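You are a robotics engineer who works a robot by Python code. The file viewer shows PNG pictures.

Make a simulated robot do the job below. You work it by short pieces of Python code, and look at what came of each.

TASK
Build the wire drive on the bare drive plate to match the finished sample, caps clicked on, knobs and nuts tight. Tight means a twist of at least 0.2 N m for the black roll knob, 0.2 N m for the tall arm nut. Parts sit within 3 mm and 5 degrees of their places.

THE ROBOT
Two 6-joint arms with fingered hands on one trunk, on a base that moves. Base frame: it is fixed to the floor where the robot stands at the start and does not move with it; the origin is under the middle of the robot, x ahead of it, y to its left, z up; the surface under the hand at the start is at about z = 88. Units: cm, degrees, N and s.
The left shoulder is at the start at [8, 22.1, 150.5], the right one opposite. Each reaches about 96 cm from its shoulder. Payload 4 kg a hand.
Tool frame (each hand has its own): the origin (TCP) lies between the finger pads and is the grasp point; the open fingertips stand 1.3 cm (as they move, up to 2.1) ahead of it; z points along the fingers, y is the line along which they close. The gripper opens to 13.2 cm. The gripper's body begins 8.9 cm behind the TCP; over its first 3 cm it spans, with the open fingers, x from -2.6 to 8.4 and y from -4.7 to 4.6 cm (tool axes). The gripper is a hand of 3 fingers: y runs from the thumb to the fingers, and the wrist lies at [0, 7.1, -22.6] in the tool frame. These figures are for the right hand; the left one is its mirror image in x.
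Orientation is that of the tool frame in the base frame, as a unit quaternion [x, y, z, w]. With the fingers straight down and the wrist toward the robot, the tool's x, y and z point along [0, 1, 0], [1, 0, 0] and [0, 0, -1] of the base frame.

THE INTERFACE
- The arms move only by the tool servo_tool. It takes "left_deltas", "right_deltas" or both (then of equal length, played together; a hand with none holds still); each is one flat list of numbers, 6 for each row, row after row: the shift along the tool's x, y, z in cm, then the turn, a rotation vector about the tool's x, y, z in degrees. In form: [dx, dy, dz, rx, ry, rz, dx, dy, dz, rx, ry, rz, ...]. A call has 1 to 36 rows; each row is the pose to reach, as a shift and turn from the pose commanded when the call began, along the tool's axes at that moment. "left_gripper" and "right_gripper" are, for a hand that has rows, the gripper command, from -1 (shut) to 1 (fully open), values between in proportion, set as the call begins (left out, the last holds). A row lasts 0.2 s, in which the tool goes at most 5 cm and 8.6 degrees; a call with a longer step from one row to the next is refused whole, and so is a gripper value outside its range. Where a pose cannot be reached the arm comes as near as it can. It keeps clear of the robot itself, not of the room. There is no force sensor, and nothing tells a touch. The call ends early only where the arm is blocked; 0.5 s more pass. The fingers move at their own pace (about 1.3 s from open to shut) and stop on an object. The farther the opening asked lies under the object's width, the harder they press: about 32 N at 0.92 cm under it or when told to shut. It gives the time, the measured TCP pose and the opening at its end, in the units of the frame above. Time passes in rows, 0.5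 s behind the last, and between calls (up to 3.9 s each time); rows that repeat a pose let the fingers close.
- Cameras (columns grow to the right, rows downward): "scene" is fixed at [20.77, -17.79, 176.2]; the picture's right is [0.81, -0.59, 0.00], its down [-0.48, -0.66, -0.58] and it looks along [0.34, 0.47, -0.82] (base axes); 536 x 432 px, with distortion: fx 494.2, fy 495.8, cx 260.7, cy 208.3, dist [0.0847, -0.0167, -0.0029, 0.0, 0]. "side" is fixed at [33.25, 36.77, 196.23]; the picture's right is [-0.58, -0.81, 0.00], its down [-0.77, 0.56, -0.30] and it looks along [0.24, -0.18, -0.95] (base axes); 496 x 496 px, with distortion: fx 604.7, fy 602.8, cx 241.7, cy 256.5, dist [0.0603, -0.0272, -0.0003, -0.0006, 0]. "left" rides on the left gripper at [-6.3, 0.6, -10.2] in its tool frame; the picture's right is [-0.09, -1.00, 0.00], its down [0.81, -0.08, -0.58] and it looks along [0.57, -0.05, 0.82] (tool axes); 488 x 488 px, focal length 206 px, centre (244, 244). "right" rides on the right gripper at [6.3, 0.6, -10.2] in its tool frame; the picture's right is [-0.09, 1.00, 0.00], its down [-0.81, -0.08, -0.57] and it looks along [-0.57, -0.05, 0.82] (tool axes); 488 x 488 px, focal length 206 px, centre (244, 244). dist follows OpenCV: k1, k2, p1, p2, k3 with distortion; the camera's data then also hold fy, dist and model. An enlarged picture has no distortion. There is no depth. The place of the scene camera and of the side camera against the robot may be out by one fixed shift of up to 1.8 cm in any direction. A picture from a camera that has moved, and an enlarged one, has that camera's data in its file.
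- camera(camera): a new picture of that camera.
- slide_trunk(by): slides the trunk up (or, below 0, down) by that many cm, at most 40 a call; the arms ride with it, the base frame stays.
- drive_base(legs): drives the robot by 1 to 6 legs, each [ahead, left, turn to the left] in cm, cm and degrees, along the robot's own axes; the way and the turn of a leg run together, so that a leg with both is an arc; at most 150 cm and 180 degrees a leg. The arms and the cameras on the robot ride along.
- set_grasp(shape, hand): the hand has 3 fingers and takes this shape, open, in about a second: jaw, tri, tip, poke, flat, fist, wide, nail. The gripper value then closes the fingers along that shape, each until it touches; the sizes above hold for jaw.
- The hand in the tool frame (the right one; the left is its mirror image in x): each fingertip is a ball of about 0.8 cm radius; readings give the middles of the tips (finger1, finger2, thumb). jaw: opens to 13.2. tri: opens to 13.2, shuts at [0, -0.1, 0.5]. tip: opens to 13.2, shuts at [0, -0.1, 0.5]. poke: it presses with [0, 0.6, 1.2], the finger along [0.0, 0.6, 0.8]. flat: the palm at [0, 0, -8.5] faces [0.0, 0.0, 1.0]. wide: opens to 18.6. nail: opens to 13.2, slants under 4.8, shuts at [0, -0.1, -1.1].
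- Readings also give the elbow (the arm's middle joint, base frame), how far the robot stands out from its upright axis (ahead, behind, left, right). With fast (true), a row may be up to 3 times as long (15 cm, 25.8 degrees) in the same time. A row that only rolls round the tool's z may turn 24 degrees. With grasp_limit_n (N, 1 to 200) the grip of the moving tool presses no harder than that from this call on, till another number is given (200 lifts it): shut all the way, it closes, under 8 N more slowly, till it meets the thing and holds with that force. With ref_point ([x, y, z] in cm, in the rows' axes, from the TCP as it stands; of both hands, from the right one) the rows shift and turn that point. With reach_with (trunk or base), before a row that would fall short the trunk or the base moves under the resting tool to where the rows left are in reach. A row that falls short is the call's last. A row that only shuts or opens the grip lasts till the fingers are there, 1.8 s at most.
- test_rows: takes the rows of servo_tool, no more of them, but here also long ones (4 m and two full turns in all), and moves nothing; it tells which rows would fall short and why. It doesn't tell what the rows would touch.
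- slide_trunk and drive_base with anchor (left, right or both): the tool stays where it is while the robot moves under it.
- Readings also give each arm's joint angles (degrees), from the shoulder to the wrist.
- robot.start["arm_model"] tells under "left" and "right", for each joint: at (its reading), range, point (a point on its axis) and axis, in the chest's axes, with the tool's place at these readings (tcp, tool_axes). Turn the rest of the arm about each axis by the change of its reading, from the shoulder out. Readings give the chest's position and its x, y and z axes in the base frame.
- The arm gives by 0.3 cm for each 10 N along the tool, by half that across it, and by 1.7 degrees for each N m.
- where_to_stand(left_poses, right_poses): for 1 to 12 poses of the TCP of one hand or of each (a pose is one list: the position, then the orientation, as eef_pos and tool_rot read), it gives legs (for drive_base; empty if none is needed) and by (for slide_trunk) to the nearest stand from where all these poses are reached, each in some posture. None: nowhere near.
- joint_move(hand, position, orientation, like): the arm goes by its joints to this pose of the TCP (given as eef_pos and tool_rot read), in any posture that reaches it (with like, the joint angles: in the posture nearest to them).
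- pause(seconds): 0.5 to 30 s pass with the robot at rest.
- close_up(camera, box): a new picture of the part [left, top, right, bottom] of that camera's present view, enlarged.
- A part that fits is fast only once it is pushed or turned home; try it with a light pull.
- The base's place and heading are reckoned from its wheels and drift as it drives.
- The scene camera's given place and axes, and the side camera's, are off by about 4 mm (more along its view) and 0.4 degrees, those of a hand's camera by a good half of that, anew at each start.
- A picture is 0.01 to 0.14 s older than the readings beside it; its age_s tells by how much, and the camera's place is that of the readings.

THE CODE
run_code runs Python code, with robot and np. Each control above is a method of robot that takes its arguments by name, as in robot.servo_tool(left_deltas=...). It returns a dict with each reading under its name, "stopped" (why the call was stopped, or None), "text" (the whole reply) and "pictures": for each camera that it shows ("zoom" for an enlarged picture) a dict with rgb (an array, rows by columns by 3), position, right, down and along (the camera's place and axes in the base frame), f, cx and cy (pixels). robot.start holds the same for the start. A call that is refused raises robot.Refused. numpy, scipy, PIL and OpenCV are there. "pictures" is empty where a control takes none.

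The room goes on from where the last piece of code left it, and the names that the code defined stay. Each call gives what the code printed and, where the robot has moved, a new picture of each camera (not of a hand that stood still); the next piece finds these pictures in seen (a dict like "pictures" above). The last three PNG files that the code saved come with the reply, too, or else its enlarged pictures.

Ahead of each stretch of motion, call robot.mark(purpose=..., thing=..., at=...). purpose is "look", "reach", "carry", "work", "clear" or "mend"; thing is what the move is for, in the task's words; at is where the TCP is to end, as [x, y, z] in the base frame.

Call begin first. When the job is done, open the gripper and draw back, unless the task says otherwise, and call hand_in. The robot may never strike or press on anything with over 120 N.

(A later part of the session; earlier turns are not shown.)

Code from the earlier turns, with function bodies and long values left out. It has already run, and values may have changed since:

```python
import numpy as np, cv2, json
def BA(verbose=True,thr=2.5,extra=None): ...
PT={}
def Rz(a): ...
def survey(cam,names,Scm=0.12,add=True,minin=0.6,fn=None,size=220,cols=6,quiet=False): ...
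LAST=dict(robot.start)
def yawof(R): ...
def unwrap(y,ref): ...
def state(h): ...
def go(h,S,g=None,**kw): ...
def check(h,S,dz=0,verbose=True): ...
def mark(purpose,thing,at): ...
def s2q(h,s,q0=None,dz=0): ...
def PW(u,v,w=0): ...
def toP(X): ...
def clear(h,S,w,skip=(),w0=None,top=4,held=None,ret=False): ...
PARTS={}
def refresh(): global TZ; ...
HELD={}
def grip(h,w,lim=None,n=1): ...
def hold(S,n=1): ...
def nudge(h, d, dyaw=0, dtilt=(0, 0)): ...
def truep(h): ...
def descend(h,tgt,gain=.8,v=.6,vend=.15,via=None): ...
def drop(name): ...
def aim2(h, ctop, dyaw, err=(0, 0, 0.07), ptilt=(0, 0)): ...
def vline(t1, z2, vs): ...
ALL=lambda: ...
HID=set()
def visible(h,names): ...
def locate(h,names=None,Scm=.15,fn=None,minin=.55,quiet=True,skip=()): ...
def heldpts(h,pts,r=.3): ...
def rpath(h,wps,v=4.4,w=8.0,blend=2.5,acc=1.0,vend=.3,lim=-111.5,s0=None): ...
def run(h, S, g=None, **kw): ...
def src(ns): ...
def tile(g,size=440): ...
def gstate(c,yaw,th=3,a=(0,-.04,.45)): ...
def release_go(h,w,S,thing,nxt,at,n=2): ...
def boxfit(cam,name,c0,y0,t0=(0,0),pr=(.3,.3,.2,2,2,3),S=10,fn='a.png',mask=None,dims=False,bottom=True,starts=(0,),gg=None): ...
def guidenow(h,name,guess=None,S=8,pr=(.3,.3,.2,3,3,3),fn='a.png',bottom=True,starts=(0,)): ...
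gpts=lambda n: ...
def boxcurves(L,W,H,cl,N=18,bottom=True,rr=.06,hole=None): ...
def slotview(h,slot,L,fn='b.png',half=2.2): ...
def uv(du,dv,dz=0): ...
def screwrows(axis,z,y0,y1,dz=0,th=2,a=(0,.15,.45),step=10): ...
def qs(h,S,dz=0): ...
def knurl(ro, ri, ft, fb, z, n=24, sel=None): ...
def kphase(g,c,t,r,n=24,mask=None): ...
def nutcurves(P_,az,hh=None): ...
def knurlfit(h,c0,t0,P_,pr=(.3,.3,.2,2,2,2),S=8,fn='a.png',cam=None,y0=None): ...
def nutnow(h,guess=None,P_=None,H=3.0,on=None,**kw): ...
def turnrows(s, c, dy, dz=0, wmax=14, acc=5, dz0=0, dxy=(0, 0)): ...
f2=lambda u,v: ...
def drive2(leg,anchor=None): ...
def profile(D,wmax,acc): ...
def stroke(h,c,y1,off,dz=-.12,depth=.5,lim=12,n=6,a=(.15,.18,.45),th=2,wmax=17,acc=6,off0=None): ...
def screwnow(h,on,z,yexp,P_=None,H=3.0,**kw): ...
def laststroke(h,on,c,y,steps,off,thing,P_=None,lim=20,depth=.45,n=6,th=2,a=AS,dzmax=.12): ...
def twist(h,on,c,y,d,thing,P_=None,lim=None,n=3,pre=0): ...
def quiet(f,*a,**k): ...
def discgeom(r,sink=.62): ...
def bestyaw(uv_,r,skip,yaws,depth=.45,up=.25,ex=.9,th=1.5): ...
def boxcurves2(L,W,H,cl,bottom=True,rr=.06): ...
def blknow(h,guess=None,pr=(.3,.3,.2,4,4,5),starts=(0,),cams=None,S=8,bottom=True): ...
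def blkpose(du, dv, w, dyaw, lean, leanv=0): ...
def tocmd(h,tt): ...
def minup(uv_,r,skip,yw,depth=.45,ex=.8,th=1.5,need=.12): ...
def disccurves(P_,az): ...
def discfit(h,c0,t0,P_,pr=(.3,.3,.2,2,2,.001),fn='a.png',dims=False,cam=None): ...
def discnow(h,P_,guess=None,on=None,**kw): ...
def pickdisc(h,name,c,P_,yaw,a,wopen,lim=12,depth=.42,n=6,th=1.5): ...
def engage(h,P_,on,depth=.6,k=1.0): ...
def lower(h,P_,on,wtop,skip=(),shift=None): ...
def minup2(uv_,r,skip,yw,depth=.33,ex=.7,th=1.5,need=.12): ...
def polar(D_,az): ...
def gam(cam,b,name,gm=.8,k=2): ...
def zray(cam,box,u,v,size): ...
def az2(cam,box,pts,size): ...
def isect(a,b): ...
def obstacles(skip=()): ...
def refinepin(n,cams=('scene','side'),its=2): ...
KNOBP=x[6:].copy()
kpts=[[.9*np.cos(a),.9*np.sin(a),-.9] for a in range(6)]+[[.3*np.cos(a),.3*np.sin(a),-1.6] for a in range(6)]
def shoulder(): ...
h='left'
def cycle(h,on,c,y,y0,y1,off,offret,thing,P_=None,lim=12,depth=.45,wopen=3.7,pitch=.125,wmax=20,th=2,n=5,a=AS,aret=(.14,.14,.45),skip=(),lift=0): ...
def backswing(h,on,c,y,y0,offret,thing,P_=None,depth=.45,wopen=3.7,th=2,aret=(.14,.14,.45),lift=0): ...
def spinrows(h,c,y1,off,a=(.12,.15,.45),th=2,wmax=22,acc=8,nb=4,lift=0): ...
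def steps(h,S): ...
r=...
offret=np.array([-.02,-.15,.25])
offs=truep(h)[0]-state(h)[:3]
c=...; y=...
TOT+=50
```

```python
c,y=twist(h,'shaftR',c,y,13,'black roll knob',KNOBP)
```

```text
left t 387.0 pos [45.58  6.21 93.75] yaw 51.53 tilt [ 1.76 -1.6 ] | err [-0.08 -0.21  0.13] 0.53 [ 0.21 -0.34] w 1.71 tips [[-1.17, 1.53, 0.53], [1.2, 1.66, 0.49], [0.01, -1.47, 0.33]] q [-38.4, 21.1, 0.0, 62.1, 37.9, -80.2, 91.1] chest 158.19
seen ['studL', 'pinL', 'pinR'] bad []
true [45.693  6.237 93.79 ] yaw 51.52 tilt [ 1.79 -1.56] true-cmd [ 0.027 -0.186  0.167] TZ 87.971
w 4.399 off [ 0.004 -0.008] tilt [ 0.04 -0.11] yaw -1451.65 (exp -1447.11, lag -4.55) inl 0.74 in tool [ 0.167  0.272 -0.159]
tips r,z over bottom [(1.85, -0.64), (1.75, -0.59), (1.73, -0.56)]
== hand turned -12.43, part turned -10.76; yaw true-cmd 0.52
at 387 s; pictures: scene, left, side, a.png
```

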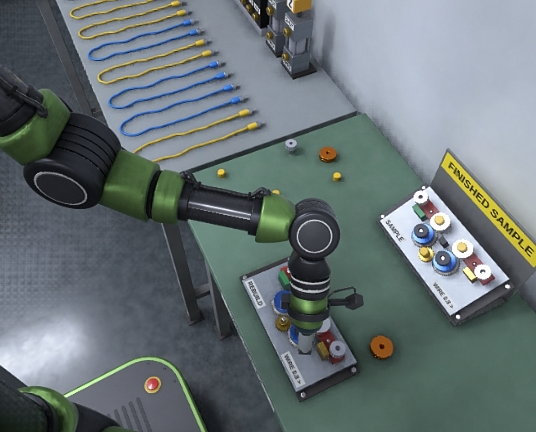

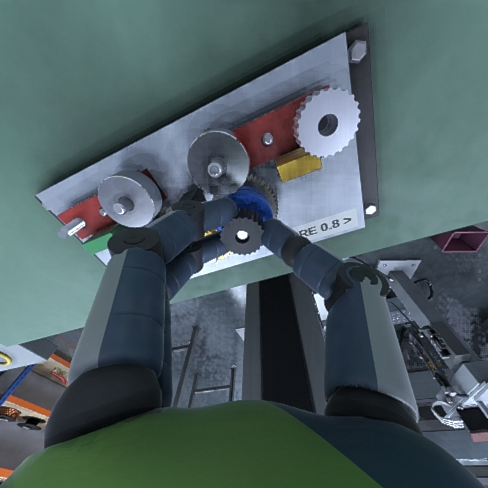

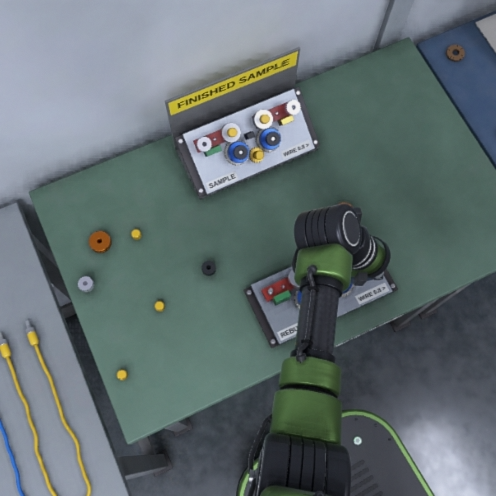

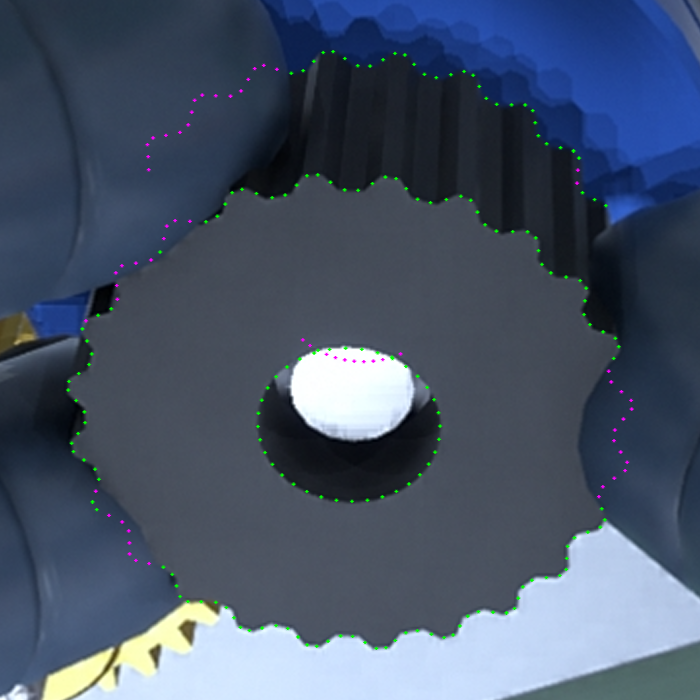

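```python
c,y=twist(h,'shaftR',c,y,5.5,'black roll knob',KNOBP,n=2)
```

```text
left t 388.2 pos [45.55  6.23 93.77] yaw 45.91 tilt [ 1.94 -1.66] | err [-0.08 -0.2   0.15] 0.41 [ 0.51 -0.26] w 1.7 tips [[-1.17, 1.53, 0.53], [1.2, 1.66, 0.49], [0.01, -1.47, 0.33]] q [-38.4, 22.2, 0.0, 60.4, 37.8, -83.4, 86.5] chest 158.19
seen ['studL', 'pinL', 'pinR'] bad []
true [45.655  6.261 93.793] yaw 45.91 tilt [ 1.95 -1.66] true-cmd [ 0.017 -0.168  0.168] TZ 87.970
w 4.368 off [ 0.005 -0.008] tilt [ 0.15 -0.15] yaw -1455.75 (exp -1454.46, lag -1.29) inl 0.74 in tool [ 0.148  0.263 -0.123]
tips r,z over bottom [(1.85, -0.6), (1.77, -0.55), (1.72, -0.52)]
== hand turned -5.61, part turned -4.09; yaw true-cmd 0.41
at 388 s; pictures: scene, left, side, a.png
```

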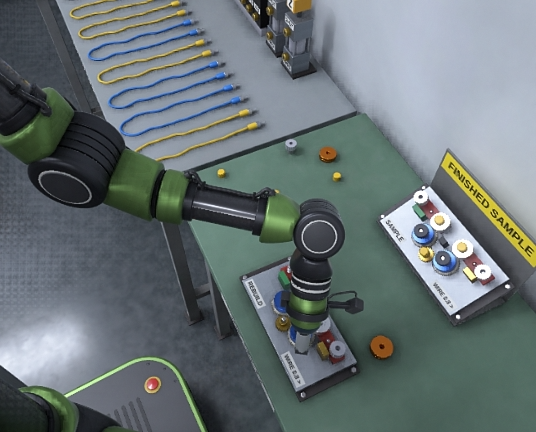

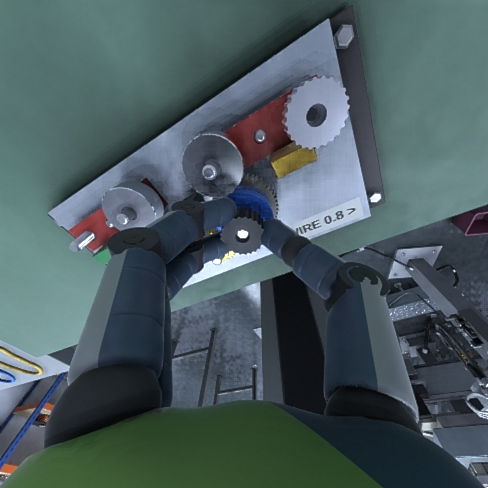

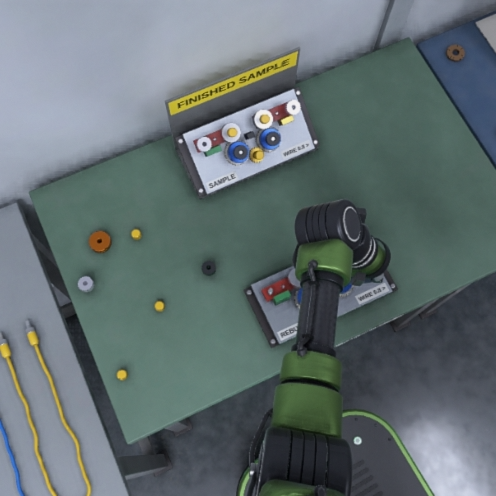

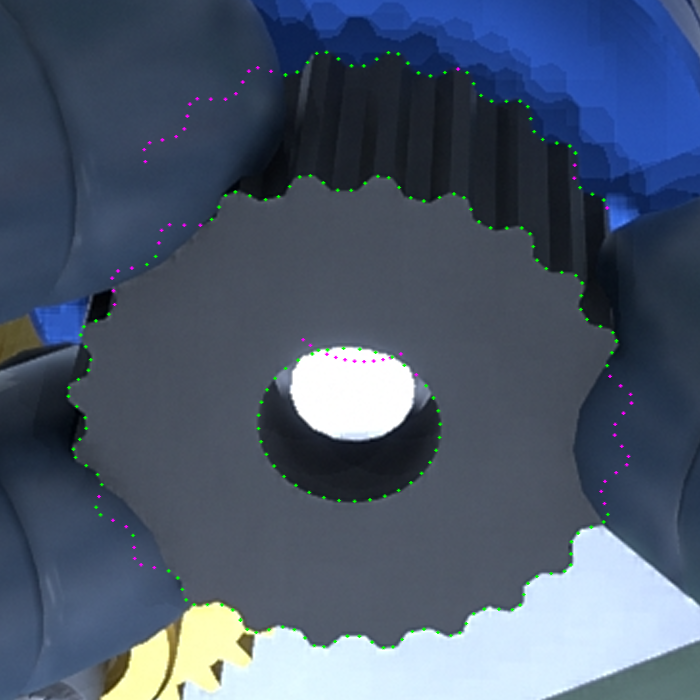

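```python
c,y=twist(h,'shaftR',c,y,8,'black roll knob',KNOBP,n=2)
```

```text
left t 389.1 pos [45.61  6.34 93.74] yaw 38.01 tilt [ 1.46 -1.49] | err [ 0.01 -0.1   0.11] 0.51 [0.24 0.1 ] w 1.7 tips [[-1.17, 1.53, 0.53], [1.2, 1.66, 0.49], [0.01, -1.47, 0.33]] q [-38.3, 23.7, 0.0, 58.1, 37.7, -87.6, 79.7] chest 158.16
seen ['shaftP', 'pinR'] bad []
true [45.596  6.326 93.811] yaw 38.03 tilt [ 1.4  -1.48] true-cmd [-0.001 -0.115  0.185] TZ 87.971
w 4.356 off [-0.002  0.019] tilt [ 0.09 -0.1 ] yaw -1461.34 (exp -1459.69, lag -1.65) inl 0.70 in tool [ 0.12   0.256 -0.097]
tips r,z over bottom [(1.83, -0.59), (1.79, -0.54), (1.71, -0.48)]
== hand turned -7.88, part turned -5.60; yaw true-cmd 0.53
at 389 s; pictures: scene, left, side, a.png
```

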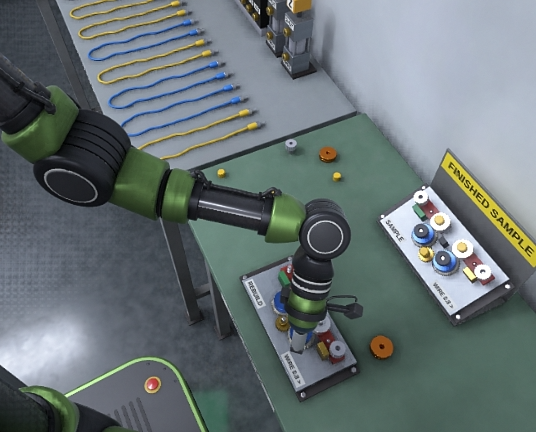

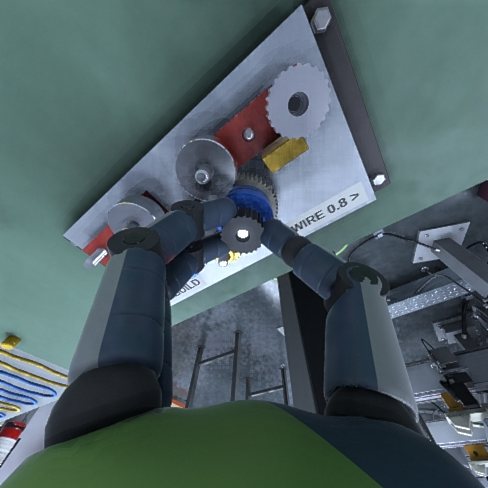

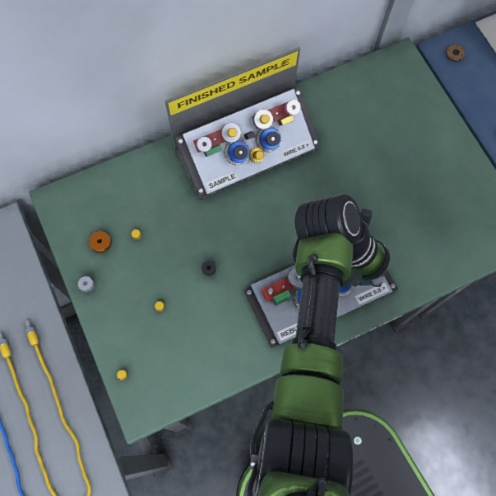

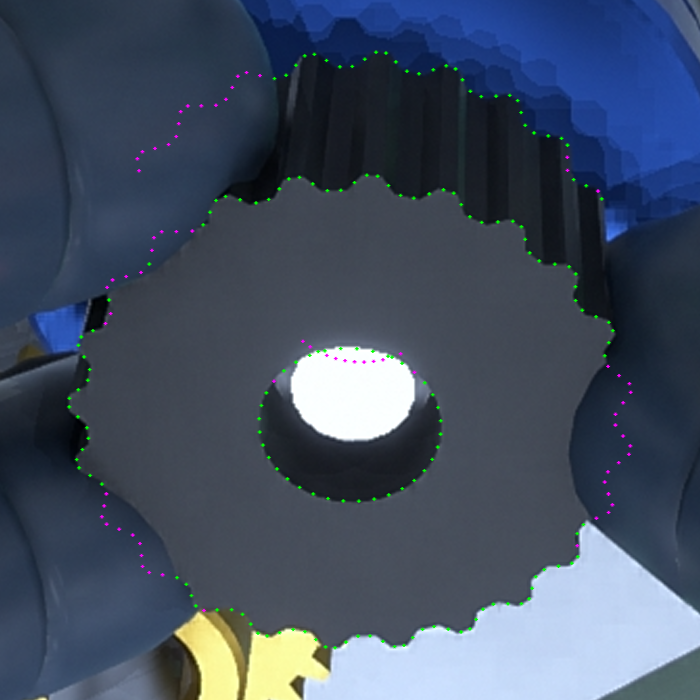

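```python
PARTS['knob2']=dict(c=np.r_[PT['shaftR'][:2],PW(0,0,2.39)[2]]); HID.add('shaftR')
print(shoulder())
def fullrange(pt,w,dxy=(0,0),th=2,ys=np.arange(125,-226,-10)):
    # joint margins for a wrist turn over pt, the base shifted by dxy
    S=np.array([gstate(np.r_[pt[:2]-np.array(dxy),PW(0,0,w)[2]-.48-.25],yv,th,(.2,.22,.45)) for yv in ys]); q=None; Q=[]
    for s in S:
        q,e=s2q(h,s,q); Q.append(np.r_[q,e])
    Q=np.array(Q); return 'q4min %.0f q6min %.1f q7 %.0f..%.0f err %.2f'%(Q[:,3].min(),Q[:,5].min(),Q[0,6],Q[-1,6],Q[:,7].max())
for nm,w in(('shaftR',4.9),('shaftL',4.9),('studL',4.5)):
  for dxy in((0,0),(-1.2,1.5),(-2,2.6)):
    for th in(2,4):
        try: print(nm,dxy,th,fullrange(PT[nm],w,dxy,th,ys=np.arange(115,-216,-10)))
        except Exception as e: print(nm,dxy,th,e)
```

```text
[ 13.47646395  46.74796303 158.22332017]
shaftR (0, 0) 2 q4min 34 q6min -110.0 q7 160..-156 err 0.01
shaftR (0, 0) 4 q4min 40 q6min -110.8 q7 161..-157 err 0.01
shaftR (-1.2, 1.5) 2 q4min 13 q6min -101.8 q7 159..-156 err 0.24
shaftR (-1.2, 1.5) 4 q4min 25 q6min -104.4 q7 160..-157 err 0.01
shaftR (-2, 2.6) 2 q4min 13 q6min -99.2 q7 159..-156 err 1.14
shaftR (-2, 2.6) 4 q4min 13 q6min -97.7 q7 160..-157 err 0.51
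shaftL (0, 0) 2 q4min 53 q6min -118.0 q7 152..-165 err 0.01
shaftL (0, 0) 4 q4min 56 q6min -117.5 q7 153..-166 err 0.01
shaftL (-1.2, 1.5) 2 q4min 45 q6min -115.0 q7 152..-165 err 0.01
shaftL (-1.2, 1.5) 4 q4min 49 q6min -114.8 q7 153..-166 err 0.01
shaftL (-2, 2.6) 2 q4min 38 q6min -112.1 q7 152..-164 err 0.01
shaftL (-2, 2.6) 4 q4min 43 q6min -112.4 q7 153..-165 err 0.01
studL (0, 0) 2 q4min 50 q6min -116.4 q7 141..-177 err 0.01
studL (0, 0) 4 q4min 53 q6min -116.0 q7 142..-177 err 0.01
studL (-1.2, 1.5) 2 q4min 42 q6min -113.1 q7 141..-176 err 0.01
studL (-1.2, 1.5) 4 q4min 46 q6min -113.1 q7 143..-177 err 0.01
studL (-2, 2.6) 2 q4min 34 q6min -109.8 q7 141..-176 err 0.01
studL (-2, 2.6) 4 q4min 40 q6min -110.5 q7 143..-176 err 0.01
at 389 s; pictures: none, as the robot has not moved
```

```python
mark('clear','black roll knob',state(h)[:3]); grip(h,3.3,200,n=1); HELD.pop(h,None)
p,R=locate(h); c,t,y,i=screwnow(h,'shaftR',c[2],y,KNOBP)
s0=state(h); DW=np.array([-2.0,2.6,0]); yw=104
tg=gstate(PT['knob1']+[0,0,2.9],yw,2,(.18,.18,.45)); t1=tg.copy(); t1[:3]-=DW+[0,-.1,.25]
up=s0.copy(); up[2]+=2.6; mid=s0*.45+t1*.55; mid[2]=96.6
S=rpath(h,[up,mid,t1],v=4.0,blend=1.5,vend=.3); check(h,S); clear(h,S+[0,-.1,.25,0,0,0],4.0,w0=3.3,skip=('knob2',))
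clear(h,np.linspace(t1,t1+np.r_[DW,0,0,0],5)+[0,-.1,.25,0,0,0],4.0)
```

```text
left t 391.2 pos [45.51  6.27 93.87] yaw 37.34 tilt [ 1.3  -1.55] | err [-0.09 -0.17  0.24] -0.15 [0.08 0.04] w 3.3 tips [[-1.18, 2.42, 0.55], [1.2, 2.43, 0.42], [0.03, -2.52, 0.34]] q [-38.3, 24.1, 0.0, 57.5, 37.6, -87.9, 79.1] chest 158.12
seen ['shaftP', 'pinR'] bad []
true [45.604  6.276 93.948] yaw 37.38 tilt [ 1.35 -1.49] true-cmd [ 0.004 -0.165  0.323] TZ 87.971
w 4.395 off [0.002 0.005] tilt [ 0.14 -0.15] yaw -1460.15 (exp -1461.34, lag 1.20) inl 0.90 in tool [0.154 0.27  0.002]
tips r,z over bottom [(2.54, -0.48), (2.41, -0.35), (2.78, -0.43)]
rows 17 ikerr 0.01 margin 23.9 qmin [-38.  21.   0.  51.  36. -91.  79.] qmax [-14.  27.   0.  66.  39. -59. 112.] qend [-14.  27.   0.  51.  36. -59. 112.]
clear [(0.98, 'arm2', (0, 29)), (1.37, 'shaftR', (0, 14)), (1.38, 'blue1', (0, 44)), (1.4, 'roller1', (0, 29))]
clear [(2.16, 'knob1', (0, 14)), (3.99, 'table', (0, 44)), (7.52, 'cap2', (4, 26)), (7.66, 'sampleparts', (0, 34))]
at 391 s; pictures: scene, left, side, a.png
```

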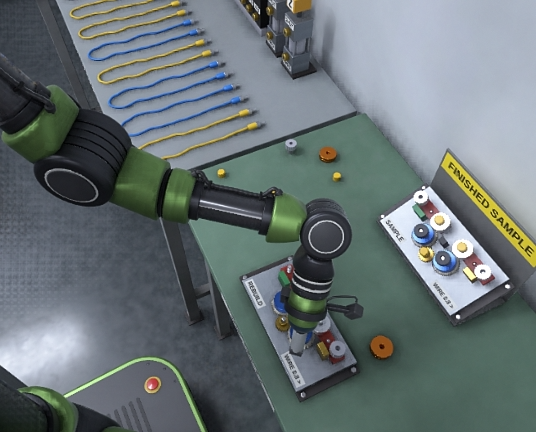

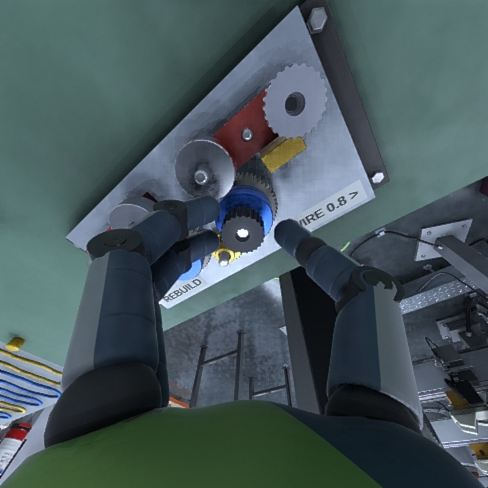

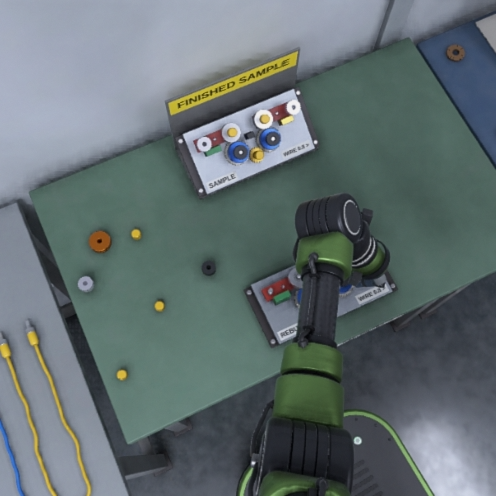

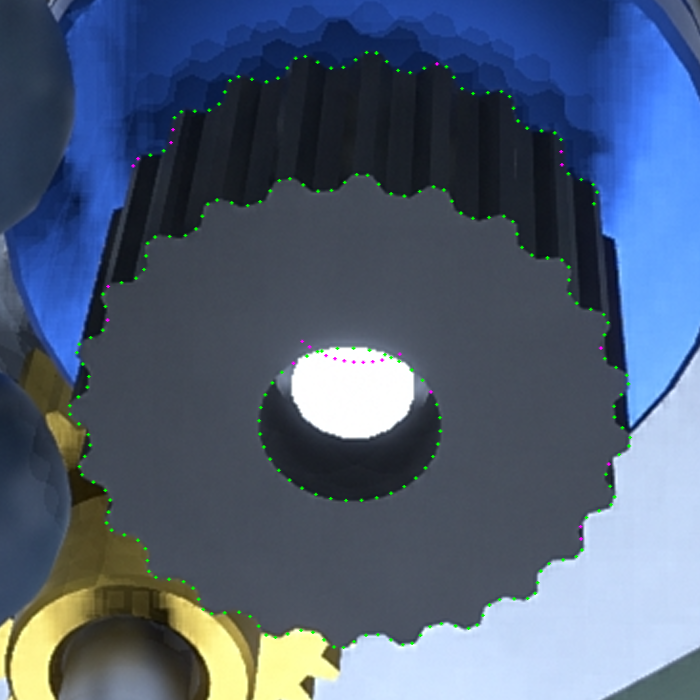

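```python
mark('reach','black roll knob',PT['knob1'])
r=run(h,S,4.0); assert r is not None and not r.get('stopped')
hd=LAST['robot x, y, heading'][2]; leg=Rz(-hd)@DW; print(leg)
r=drive2([round(leg[0],2),round(leg[1],2),0]); print(r['stopped'])
a=survey(h,visible(h,ALL()),Scm=.5,minin=.55,quiet=False); BA(False); refresh(); locate(h); print(shoulder())
```

```text
left t 394.9 pos [64.82 21.44 93.24] yaw 103.63 tilt [ 1.97 -0.01] | err [ 0.19 -0.11  0.16] -0.37 [ 0.03 -0.49] w 3.97 tips [[-1.24, 2.81, 0.47], [1.24, 2.78, 0.49], [0.02, -2.91, 0.36]] q [-14.9, 26.2, 0.0, 53.5, 35.0, -60.1, 112.7] chest 158.12
[-2.29378133  2.34490238  0.        ]
[ 3.03 26.37 -6.8 ] [ 0.94 28.98 -6.8 ]
right t 396.6 pos [ 25.43 -25.67 112.27] yaw 80.09 tilt [ 0.34 -0.16] | err [ 0.31 -0.07 -0.54] 0.06 [ 0.36 -0.14] w 5.47 tips [[1.21, 3.57, 0.46], [-1.19, 3.4, 0.46], [-0.02, -3.75, 0.39]] q [43.8, -5.0, 0.0, 126.3, -28.8, -92.2, -139.6] chest 158.21
left t 396.6 pos [62.64 24.   93.51] yaw 103.74 tilt [2.17 0.25] | err [ 0.09 -0.16  0.43] -0.26 [ 0.23 -0.24] w 3.97 tips [[-1.24, 2.81, 0.47], [1.24, 2.78, 0.49], [0.02, -2.91, 0.36]] q [-14.9, 26.3, 0.0, 53.1, 34.9, -60.0, 112.8] chest 158.21
None
left shaftL [ 0.009 -0.139  0.305  0.391  0.104] inl 0.57 
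left shaftP [ 0.101 -0.043  0.247  0.389  0.146] inl 0.49 REJ
left studL [ 0.024 -0.125  0.306  0.412  0.1  ] inl 0.62 
left pinL [ 0.06  -0.095  0.164  0.295  0.137] inl 0.77 
left knob1 [ 0.013 -0.123  0.432] inl 1.00 
left orange1 [ 0.053 -0.051  0.509  0.427  0.09 ] inl 0.77 
left cap2 [ 0.01  -0.136  0.734  0.847  0.127] inl 0.77 
seen ['shaftL', 'studL', 'pinL', 'knob1', 'orange1', 'cap2'] bad []
true [62.562 24.098 93.507] yaw 103.68 tilt [2.15 0.2 ] true-cmd [ 0.027 -0.197  0.41 ] TZ 87.971
[ 11.30752771  49.60480394 158.27291958]
at 397 s; pictures: scene, right, left, side, 1456_zoom.png, 1457_zoom.png, 1458_zoom.png
```

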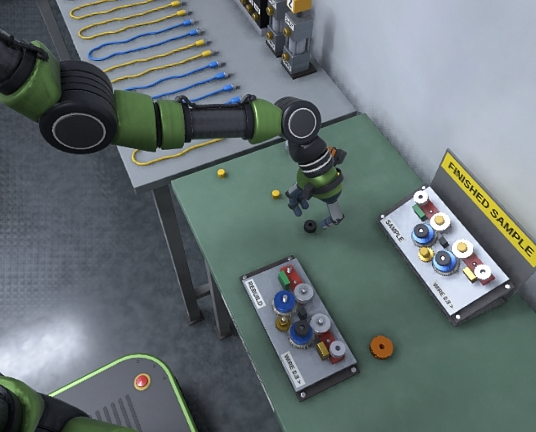

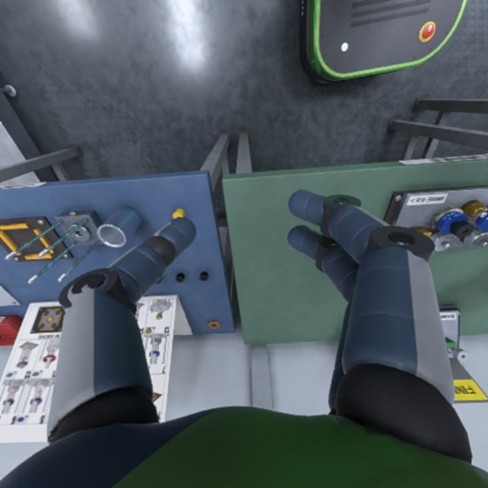

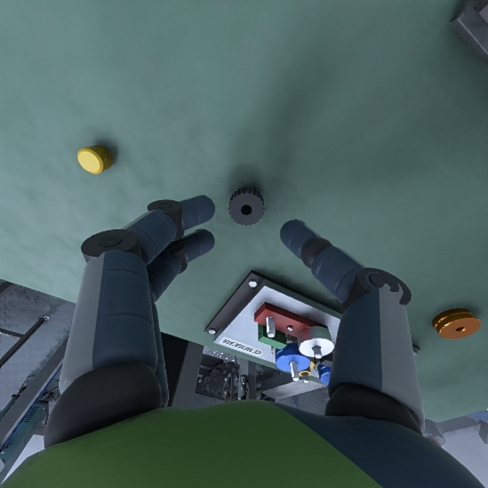

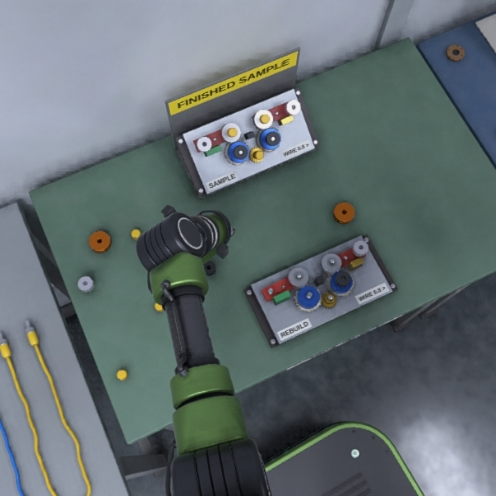

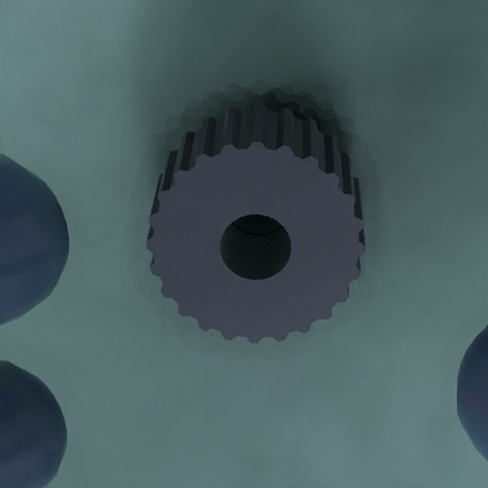

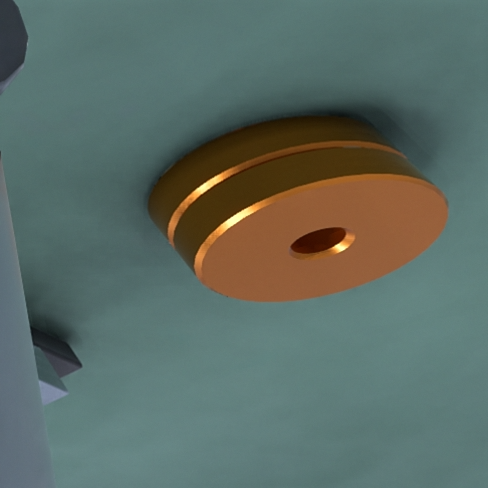

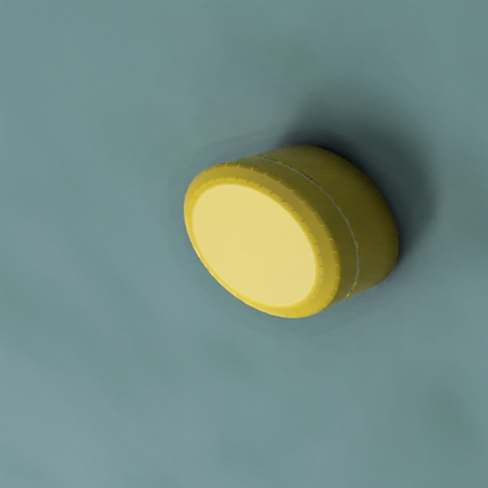

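```python
c,t,y,info=knurlfit(h,PT['knob1'],np.zeros(2),KNOBP,pr=(.3,.3,.02,.5,.5,2)); print(c.round(3),t.round(2),y,info['inl'],PT['knob1'])
tg=gstate(np.r_[c[:2],PT['knob1'][2]-.52],state(h)[3],2,(.2,.18,.45)); S=descend(h,tg,gain=.9,v=.85,via=state(h)[2]-.7)
off=np.r_[truep(h)[0]-state(h)[:3],0,0,0]; clear(h,S[2:]+off,4.0)
r=go(h,S); assert not r.get('stopped'); grip(h,0,12,n=6); drop('knob1'); locate(h)
c,t,y,info=nutnow(h,(c,np.zeros(2),y),P_=KNOBP,H=2.0)
```

```text
[62.418 24.2   89.993] [-0.02  0.14] 3.459968757219697 0.9214876033057852 [62.41260873 24.19886123 89.98378303]
clear [(0.61, 'table', (5, 44)), (0.63, 'knob1', (3, 14)), (5.91, 'cap2', (5, 24)), (7.39, 'plate', (5, 44))]
left t 398.5 pos [62.7  24.03 89.9 ] yaw 103.83 tilt [2.16 0.13] | err [ 0.07 -0.2   0.36] -0.14 [ 0.24 -0.35] w 3.97 tips [[-1.24, 2.81, 0.47], [1.24, 2.78, 0.49], [0.02, -2.91, 0.36]] q [-14.9, 29.8, 0.0, 41.3, 38.3, -53.1, 106.8] chest 158.21
left t 401.0 pos [62.71 24.02 89.89] yaw 103.83 tilt [2.16 0.13] | err [ 0.08 -0.21  0.35] -0.14 [ 0.24 -0.35] w 1.76 tips [[-1.23, 1.43, 0.52], [1.2, 1.7, 0.61], [0.1, -1.82, 0.4]] q [-14.9, 29.8, 0.0, 41.2, 38.3, -53.1, 106.8] chest 158.2
seen ['studL', 'cap2'] bad []
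true [62.799 23.887 89.902] yaw 103.80 tilt [2.14 0.19] true-cmd [ 0.134 -0.305  0.364] TZ 87.971
top [62.54  23.924 90.052] w 0.491 tilt [-1.78 -1.  ] yaw 7.14 (exp 3.46) inl 0.85 in tool [ 0.242  0.103 -0.148] 
tips r,z over bottom [(2.01, -0.58), (1.91, -0.64), (1.88, -0.68)]
at 401 s; pictures: scene, left, side, a.png
```

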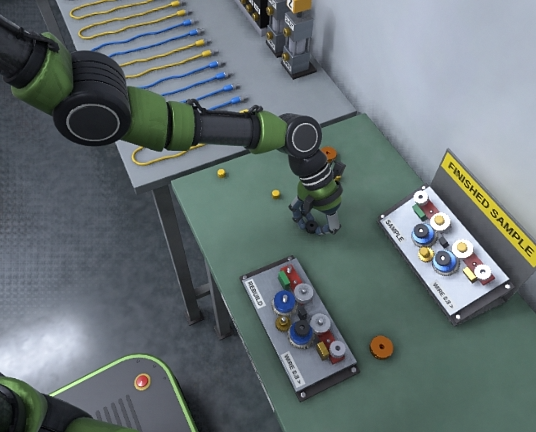

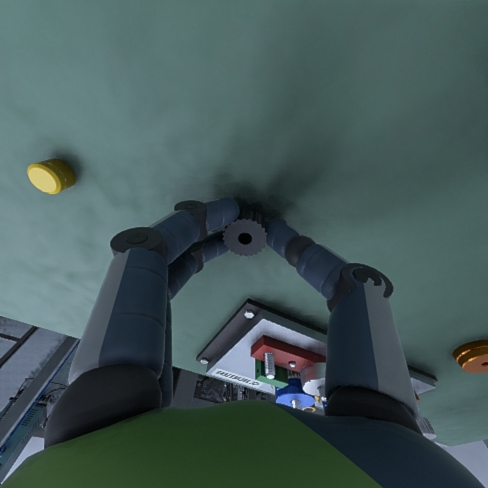

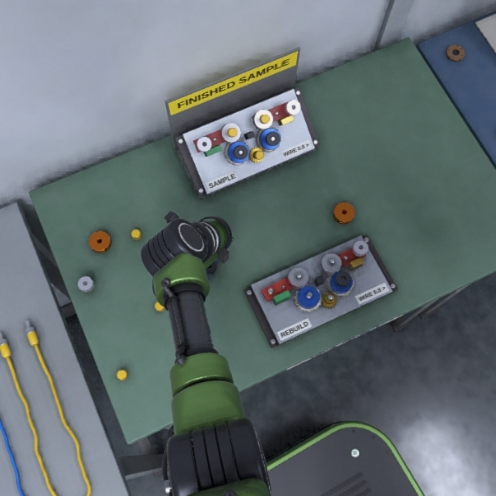

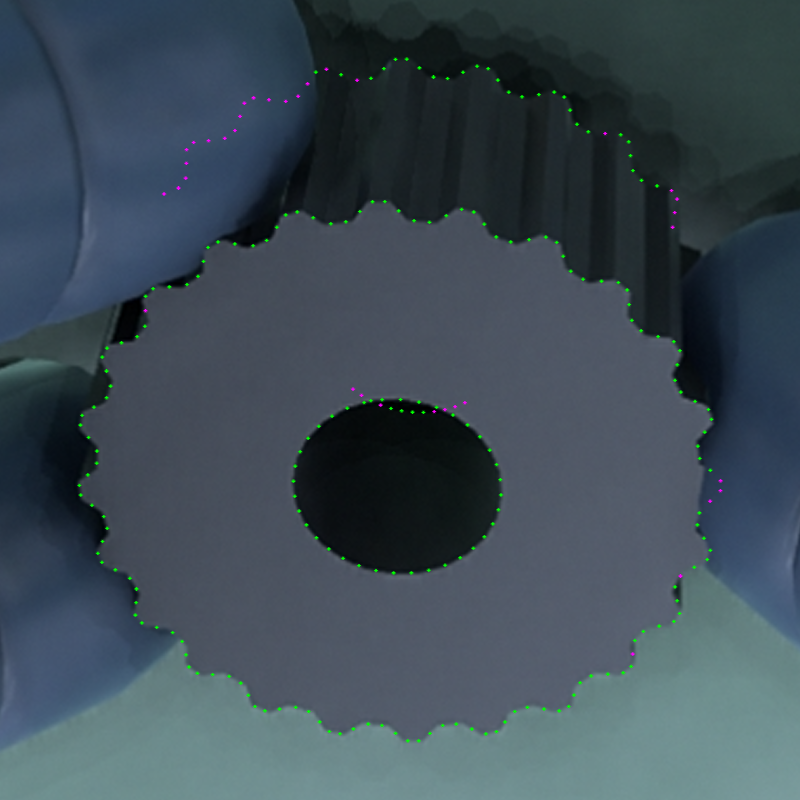

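```python
s0=state(h); err=np.array([.03,-.18,.3]); yw=118
t1=aim2(h,PT['shaftL']+[0,0,2.0+.45],yw-s0[3],err=err)
up=s0.copy(); up[2]+=2.5
mid=s0*.65+t1*.35; mid[2]=96.2
m2=t1*.88+s0*.12; m2[2]=96.4
S=rpath(h,[up,mid,m2,t1],v=3.2,w=8,blend=1.3,vend=.2)
check(h,S); clear(h,S[3:]+np.r_[err,0,0,0],1.76,held=heldpts(h,kpts,.4)); print(t1.round(2))
mark('carry','black roll knob',PT['shaftL']+[0,0,.5])
r=run(h,hold(S)); locate(h); c,t,y,info=nutnow(h,P_=KNOBP,H=2.0,on='shaftL')
```

```text
rows 16 ikerr 0.01 margin 14.7 qmin [-36.  12.   0.  41.  13. -62. 106.] qmax [-14.  30.   0.  78.  39. -54. 157.] qend [-36.  12.   0.  78.  13. -56. 157.]
clear [(0.45, 'shaftL', (12, 59)), (2.1, 'blue2', (12, 59)), (2.39, 'studL', (4, 61)), (2.4, 'arm1', (8, 44))]
[ 47.19  13.25  95.61 117.79   3.52   2.11]
left t 404.6 pos [47.28 13.16 95.85] yaw 117.63 tilt [3.72 1.61] | err [ 0.09 -0.09  0.25] -0.16 [ 0.2  -0.49] w 1.75 tips [[-1.17, 1.27, 0.49], [1.2, 1.7, 0.61], [0.1, -1.82, 0.4]] q [-37.2, 11.8, 0.0, 79.0, 12.4, -56.7, 158.1] chest 158.07
seen ['shaftP', 'studL', 'pinL', 'pinR', 'orange1'] bad []
true [47.219 13.04  95.832] yaw 117.50 tilt [3.69 1.66] true-cmd [ 0.043 -0.188  0.233] TZ 87.973
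top [46.935 13.003 95.979] w 6.416 tilt [ 0.78 -0.77] yaw 20.85 (exp 20.85) inl 0.85 in tool [ 0.269  0.108 -0.141] bottom-shaftL [-0.004 -0.009  0.366]
tips r,z over bottom [(1.87, -0.57), (1.89, -0.63), (1.9, -0.67)]
at 405 s; pictures: scene, left, side, a.png
```

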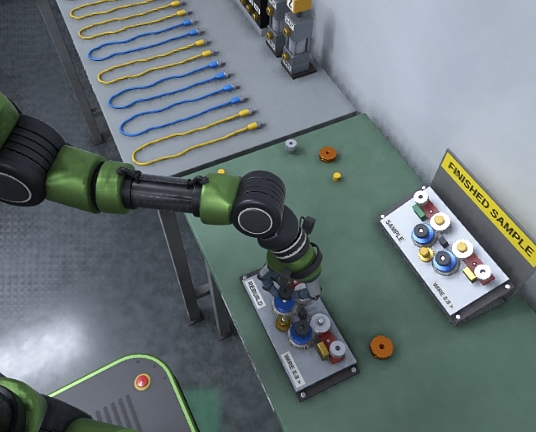

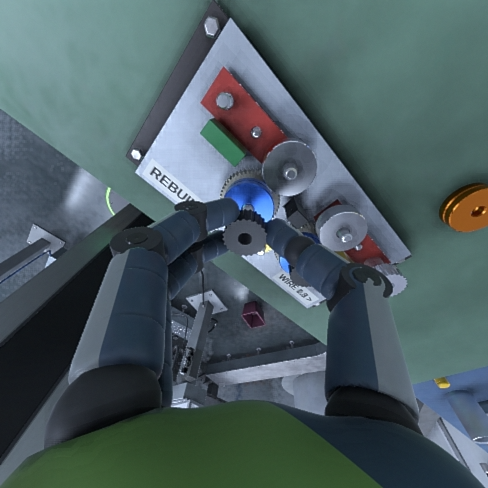

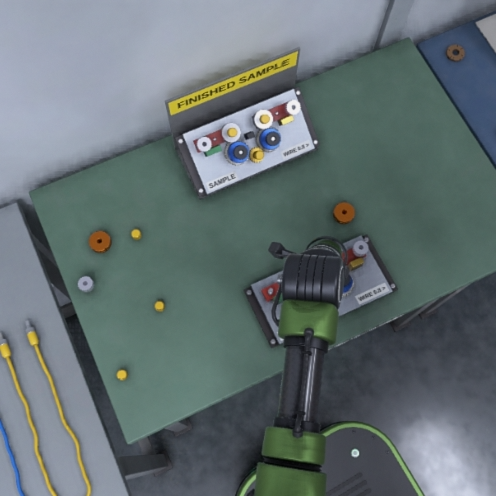

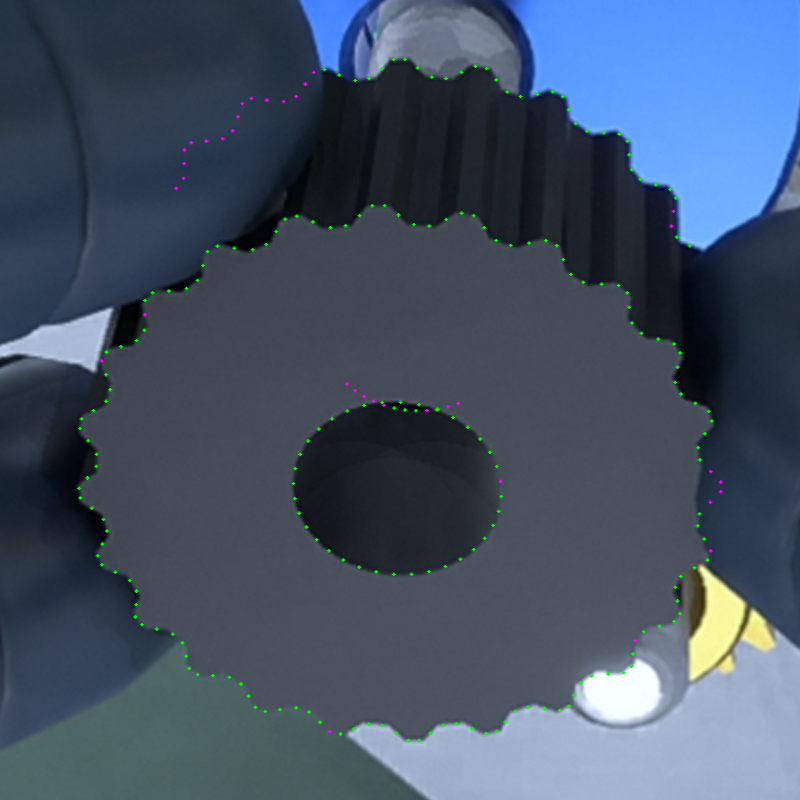

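```python
t1=nudge(h,[.03,.04,-.2],dtilt=(-.65,.65))
S=np.vstack([t1,vline(t1,t1[2]-.8,[.15,.2,.25])])
r=go(h,hold(S)); locate(h); c,t,y,info=nutnow(h,P_=KNOBP,H=2.0,on='shaftL')
e=(PT['shaftL']-c)[:2]
if toP(c)[2]<5.6 and np.linalg.norm(e)<.15:
    t1=nudge(h,np.r_[e*.8,0]); S=vline(t1,t1[2]-(toP(c)[2]-4.9+.12),[.2,.2,.2])
    r=go(h,hold(S)); locate(h); c,t,y,info=nutnow(h,P_=KNOBP,H=2.0,on='shaftL')
```

```text
left t 406.0 pos [47.16 13.08 94.83] yaw 117.44 tilt [2.93 2.47] | err [-0.04 -0.19  0.23] -0.30 [ 0.05 -0.28] w 1.76 tips [[-1.22, 1.32, 0.4], [1.19, 1.73, 0.53], [0.1, -1.82, 0.4]] q [-36.7, 12.1, 0.0, 76.8, 14.1, -55.0, 157.0] chest 158.07
seen ['shaftP', 'studL', 'pinR'] bad []
true [47.235 13.006 94.846] yaw 117.57 tilt [2.9  2.46] true-cmd [ 0.012 -0.237  0.242] TZ 87.972
top [46.948 12.929 95.02 ] w 5.457 tilt [ 1.87 -0.93] yaw 20.71 (exp 20.96) inl 0.82 in tool [ 0.293  0.075 -0.165] bottom-shaftL [ 0.014 -0.045 -0.591]
tips r,z over bottom [(1.96, -0.58), (1.92, -0.58), (1.88, -0.65)]
left t 407.3 pos [47.16 13.14 94.1 ] yaw 117.46 tilt [2.86 2.22] | err [-0.08 -0.2   0.18] -0.30 [-0.01 -0.53] w 1.8 tips [[-1.22, 1.32, 0.4], [1.19, 1.73, 0.53], [0.05, -1.78, 0.38]] q [-36.5, 12.1, 0.0, 75.7, 14.5, -54.0, 156.4] chest 158.19
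seen ['shaftP', 'studL', 'pinR'] bad []
true [47.253 13.107 94.237] yaw 117.54 tilt [2.81 2.32] true-cmd [ 0.007 -0.222  0.304] TZ 87.971
top [46.961 13.044 94.467] w 4.905 tilt [ 0.05 -0.18] yaw 21.02 (exp 20.68) inl 0.84 in tool [ 0.291  0.093 -0.22 ] bottom-shaftL [ 0.001  0.006 -1.145]
tips r,z over bottom [(1.96, -0.57), (1.91, -0.63), (1.85, -0.72)]
at 407 s; pictures: scene, left, side, a.png
```

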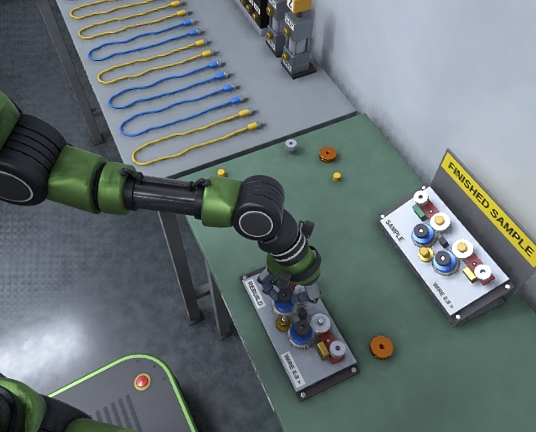

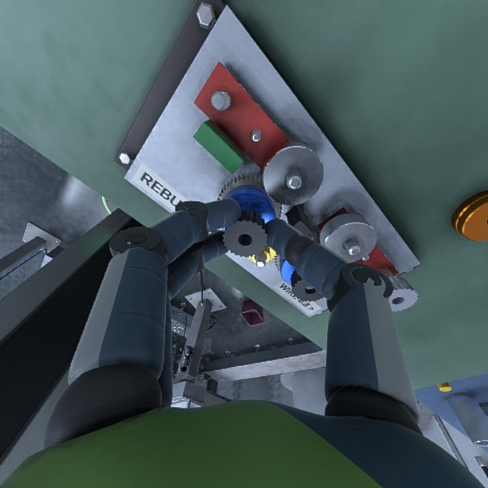

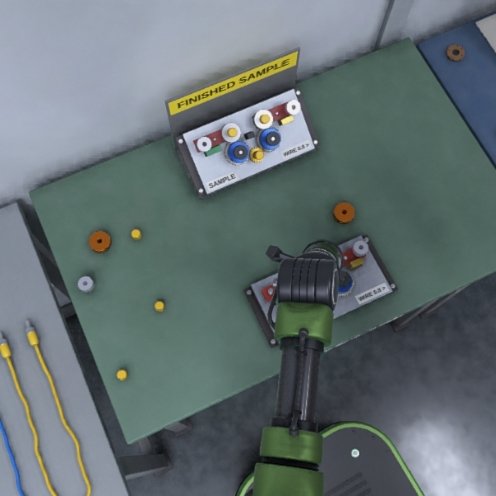

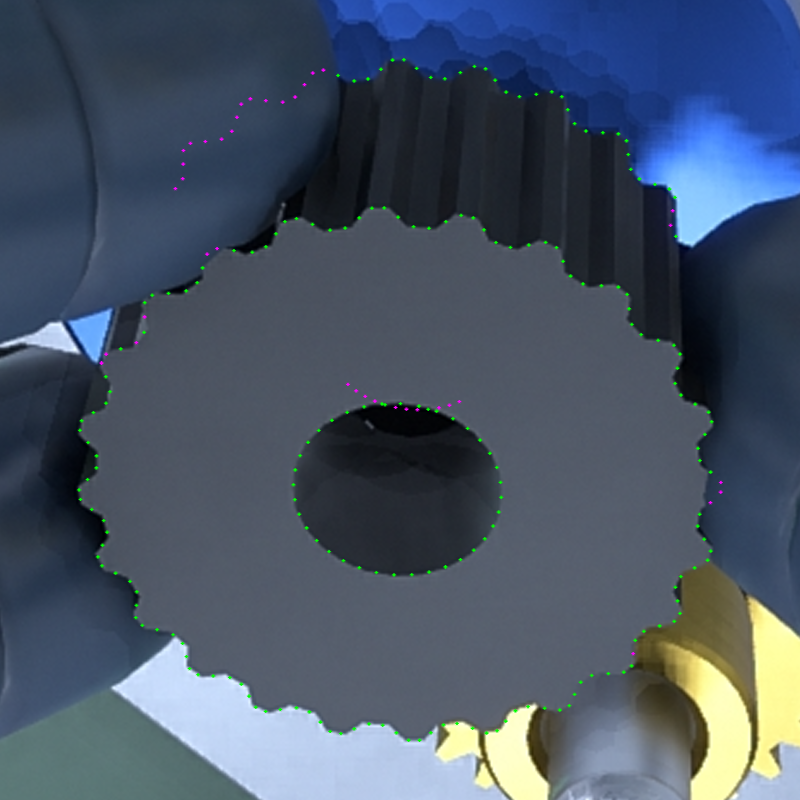

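```python
s=state(h); p,R=truep(h); yh=unwrap(yawof(R),s[3])
cax=PT['shaftL']-np.array([0,-.17,0])
S=turnrows(s,cax,-212-s[3],dz=-.11,wmax=18,acc=6,dz0=.02,dxy=(0,-.04))
print(len(S)); m=check(h,S); clear(h,S+[0,-.17,.28,0,0,0],1.78,skip=('shaftL',)); print(steps(h,S).max(0),steps(h,S).min(0))
mark('work','black roll knob',S[-1,:3]+[0,0,.3]); r=run(h,hold(S))
p,R=locate(h); d=unwrap(yawof(R),state(h)[3])-yh; c2,t,y2,i=screwnow(h,'shaftL',c[2]+.125*d/360,y+d,KNOBP)
print('turned',d,'adv',c[2]-c2[2]); TOT=-d; c,y=c2,y2
```

```text
21
rows 21 ikerr 0.00 margin 4.2 qmin [ -45.   12.    0.   40.  -36. -111. -162.] qmax [-32.  35.   0.  75.  36. -52. 148.] qend [ -39.   12.    0.   75.   -9.  -52. -162.]
clear [(0.73, 'arm1', (5, 29)), (0.78, 'blue2', (20, 44)), (0.83, 'roller2', (19, 44)), (0.86, 'shaftP', (12, 29))]
[ 0.09 -0.11 -0.39 17.31] [ 0.03 -0.33 -1.16  5.77]
left t 412.0 pos [47.19 13.25 94.09] yaw -212.38 tilt [1.61 3.24] | err [ 0.04 -0.16  0.25] -0.38 [ 0.51 -0.59] w 1.86 tips [[-1.22, 1.18, 0.39], [1.19, 1.59, 0.52], [0.05, -1.78, 0.38]] q [-40.4, 11.6, 0.0, 76.2, -10.8, -52.8, -161.1] chest 158.15
seen ['shaftP', 'studL', 'pinL', 'pinR'] bad [('pinR', np.float64(0.035))]
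true [47.225 13.265 94.11 ] yaw -212.36 tilt [1.55 3.28] true-cmd [ 0.084 -0.141  0.266] TZ 87.971
w 4.805 off [-0.006  0.013] tilt [-0.07 -0.16] yaw -304.28 (exp -308.88, lag 4.60) inl 0.80 in tool [ 0.323  0.126 -0.247]
tips r,z over bottom [(1.89, -0.58), (1.75, -0.66), (1.88, -0.75)]
turned -329.89848274237875 adv 0.10073068782362782
at 412 s; pictures: scene, left, side, a.png
```

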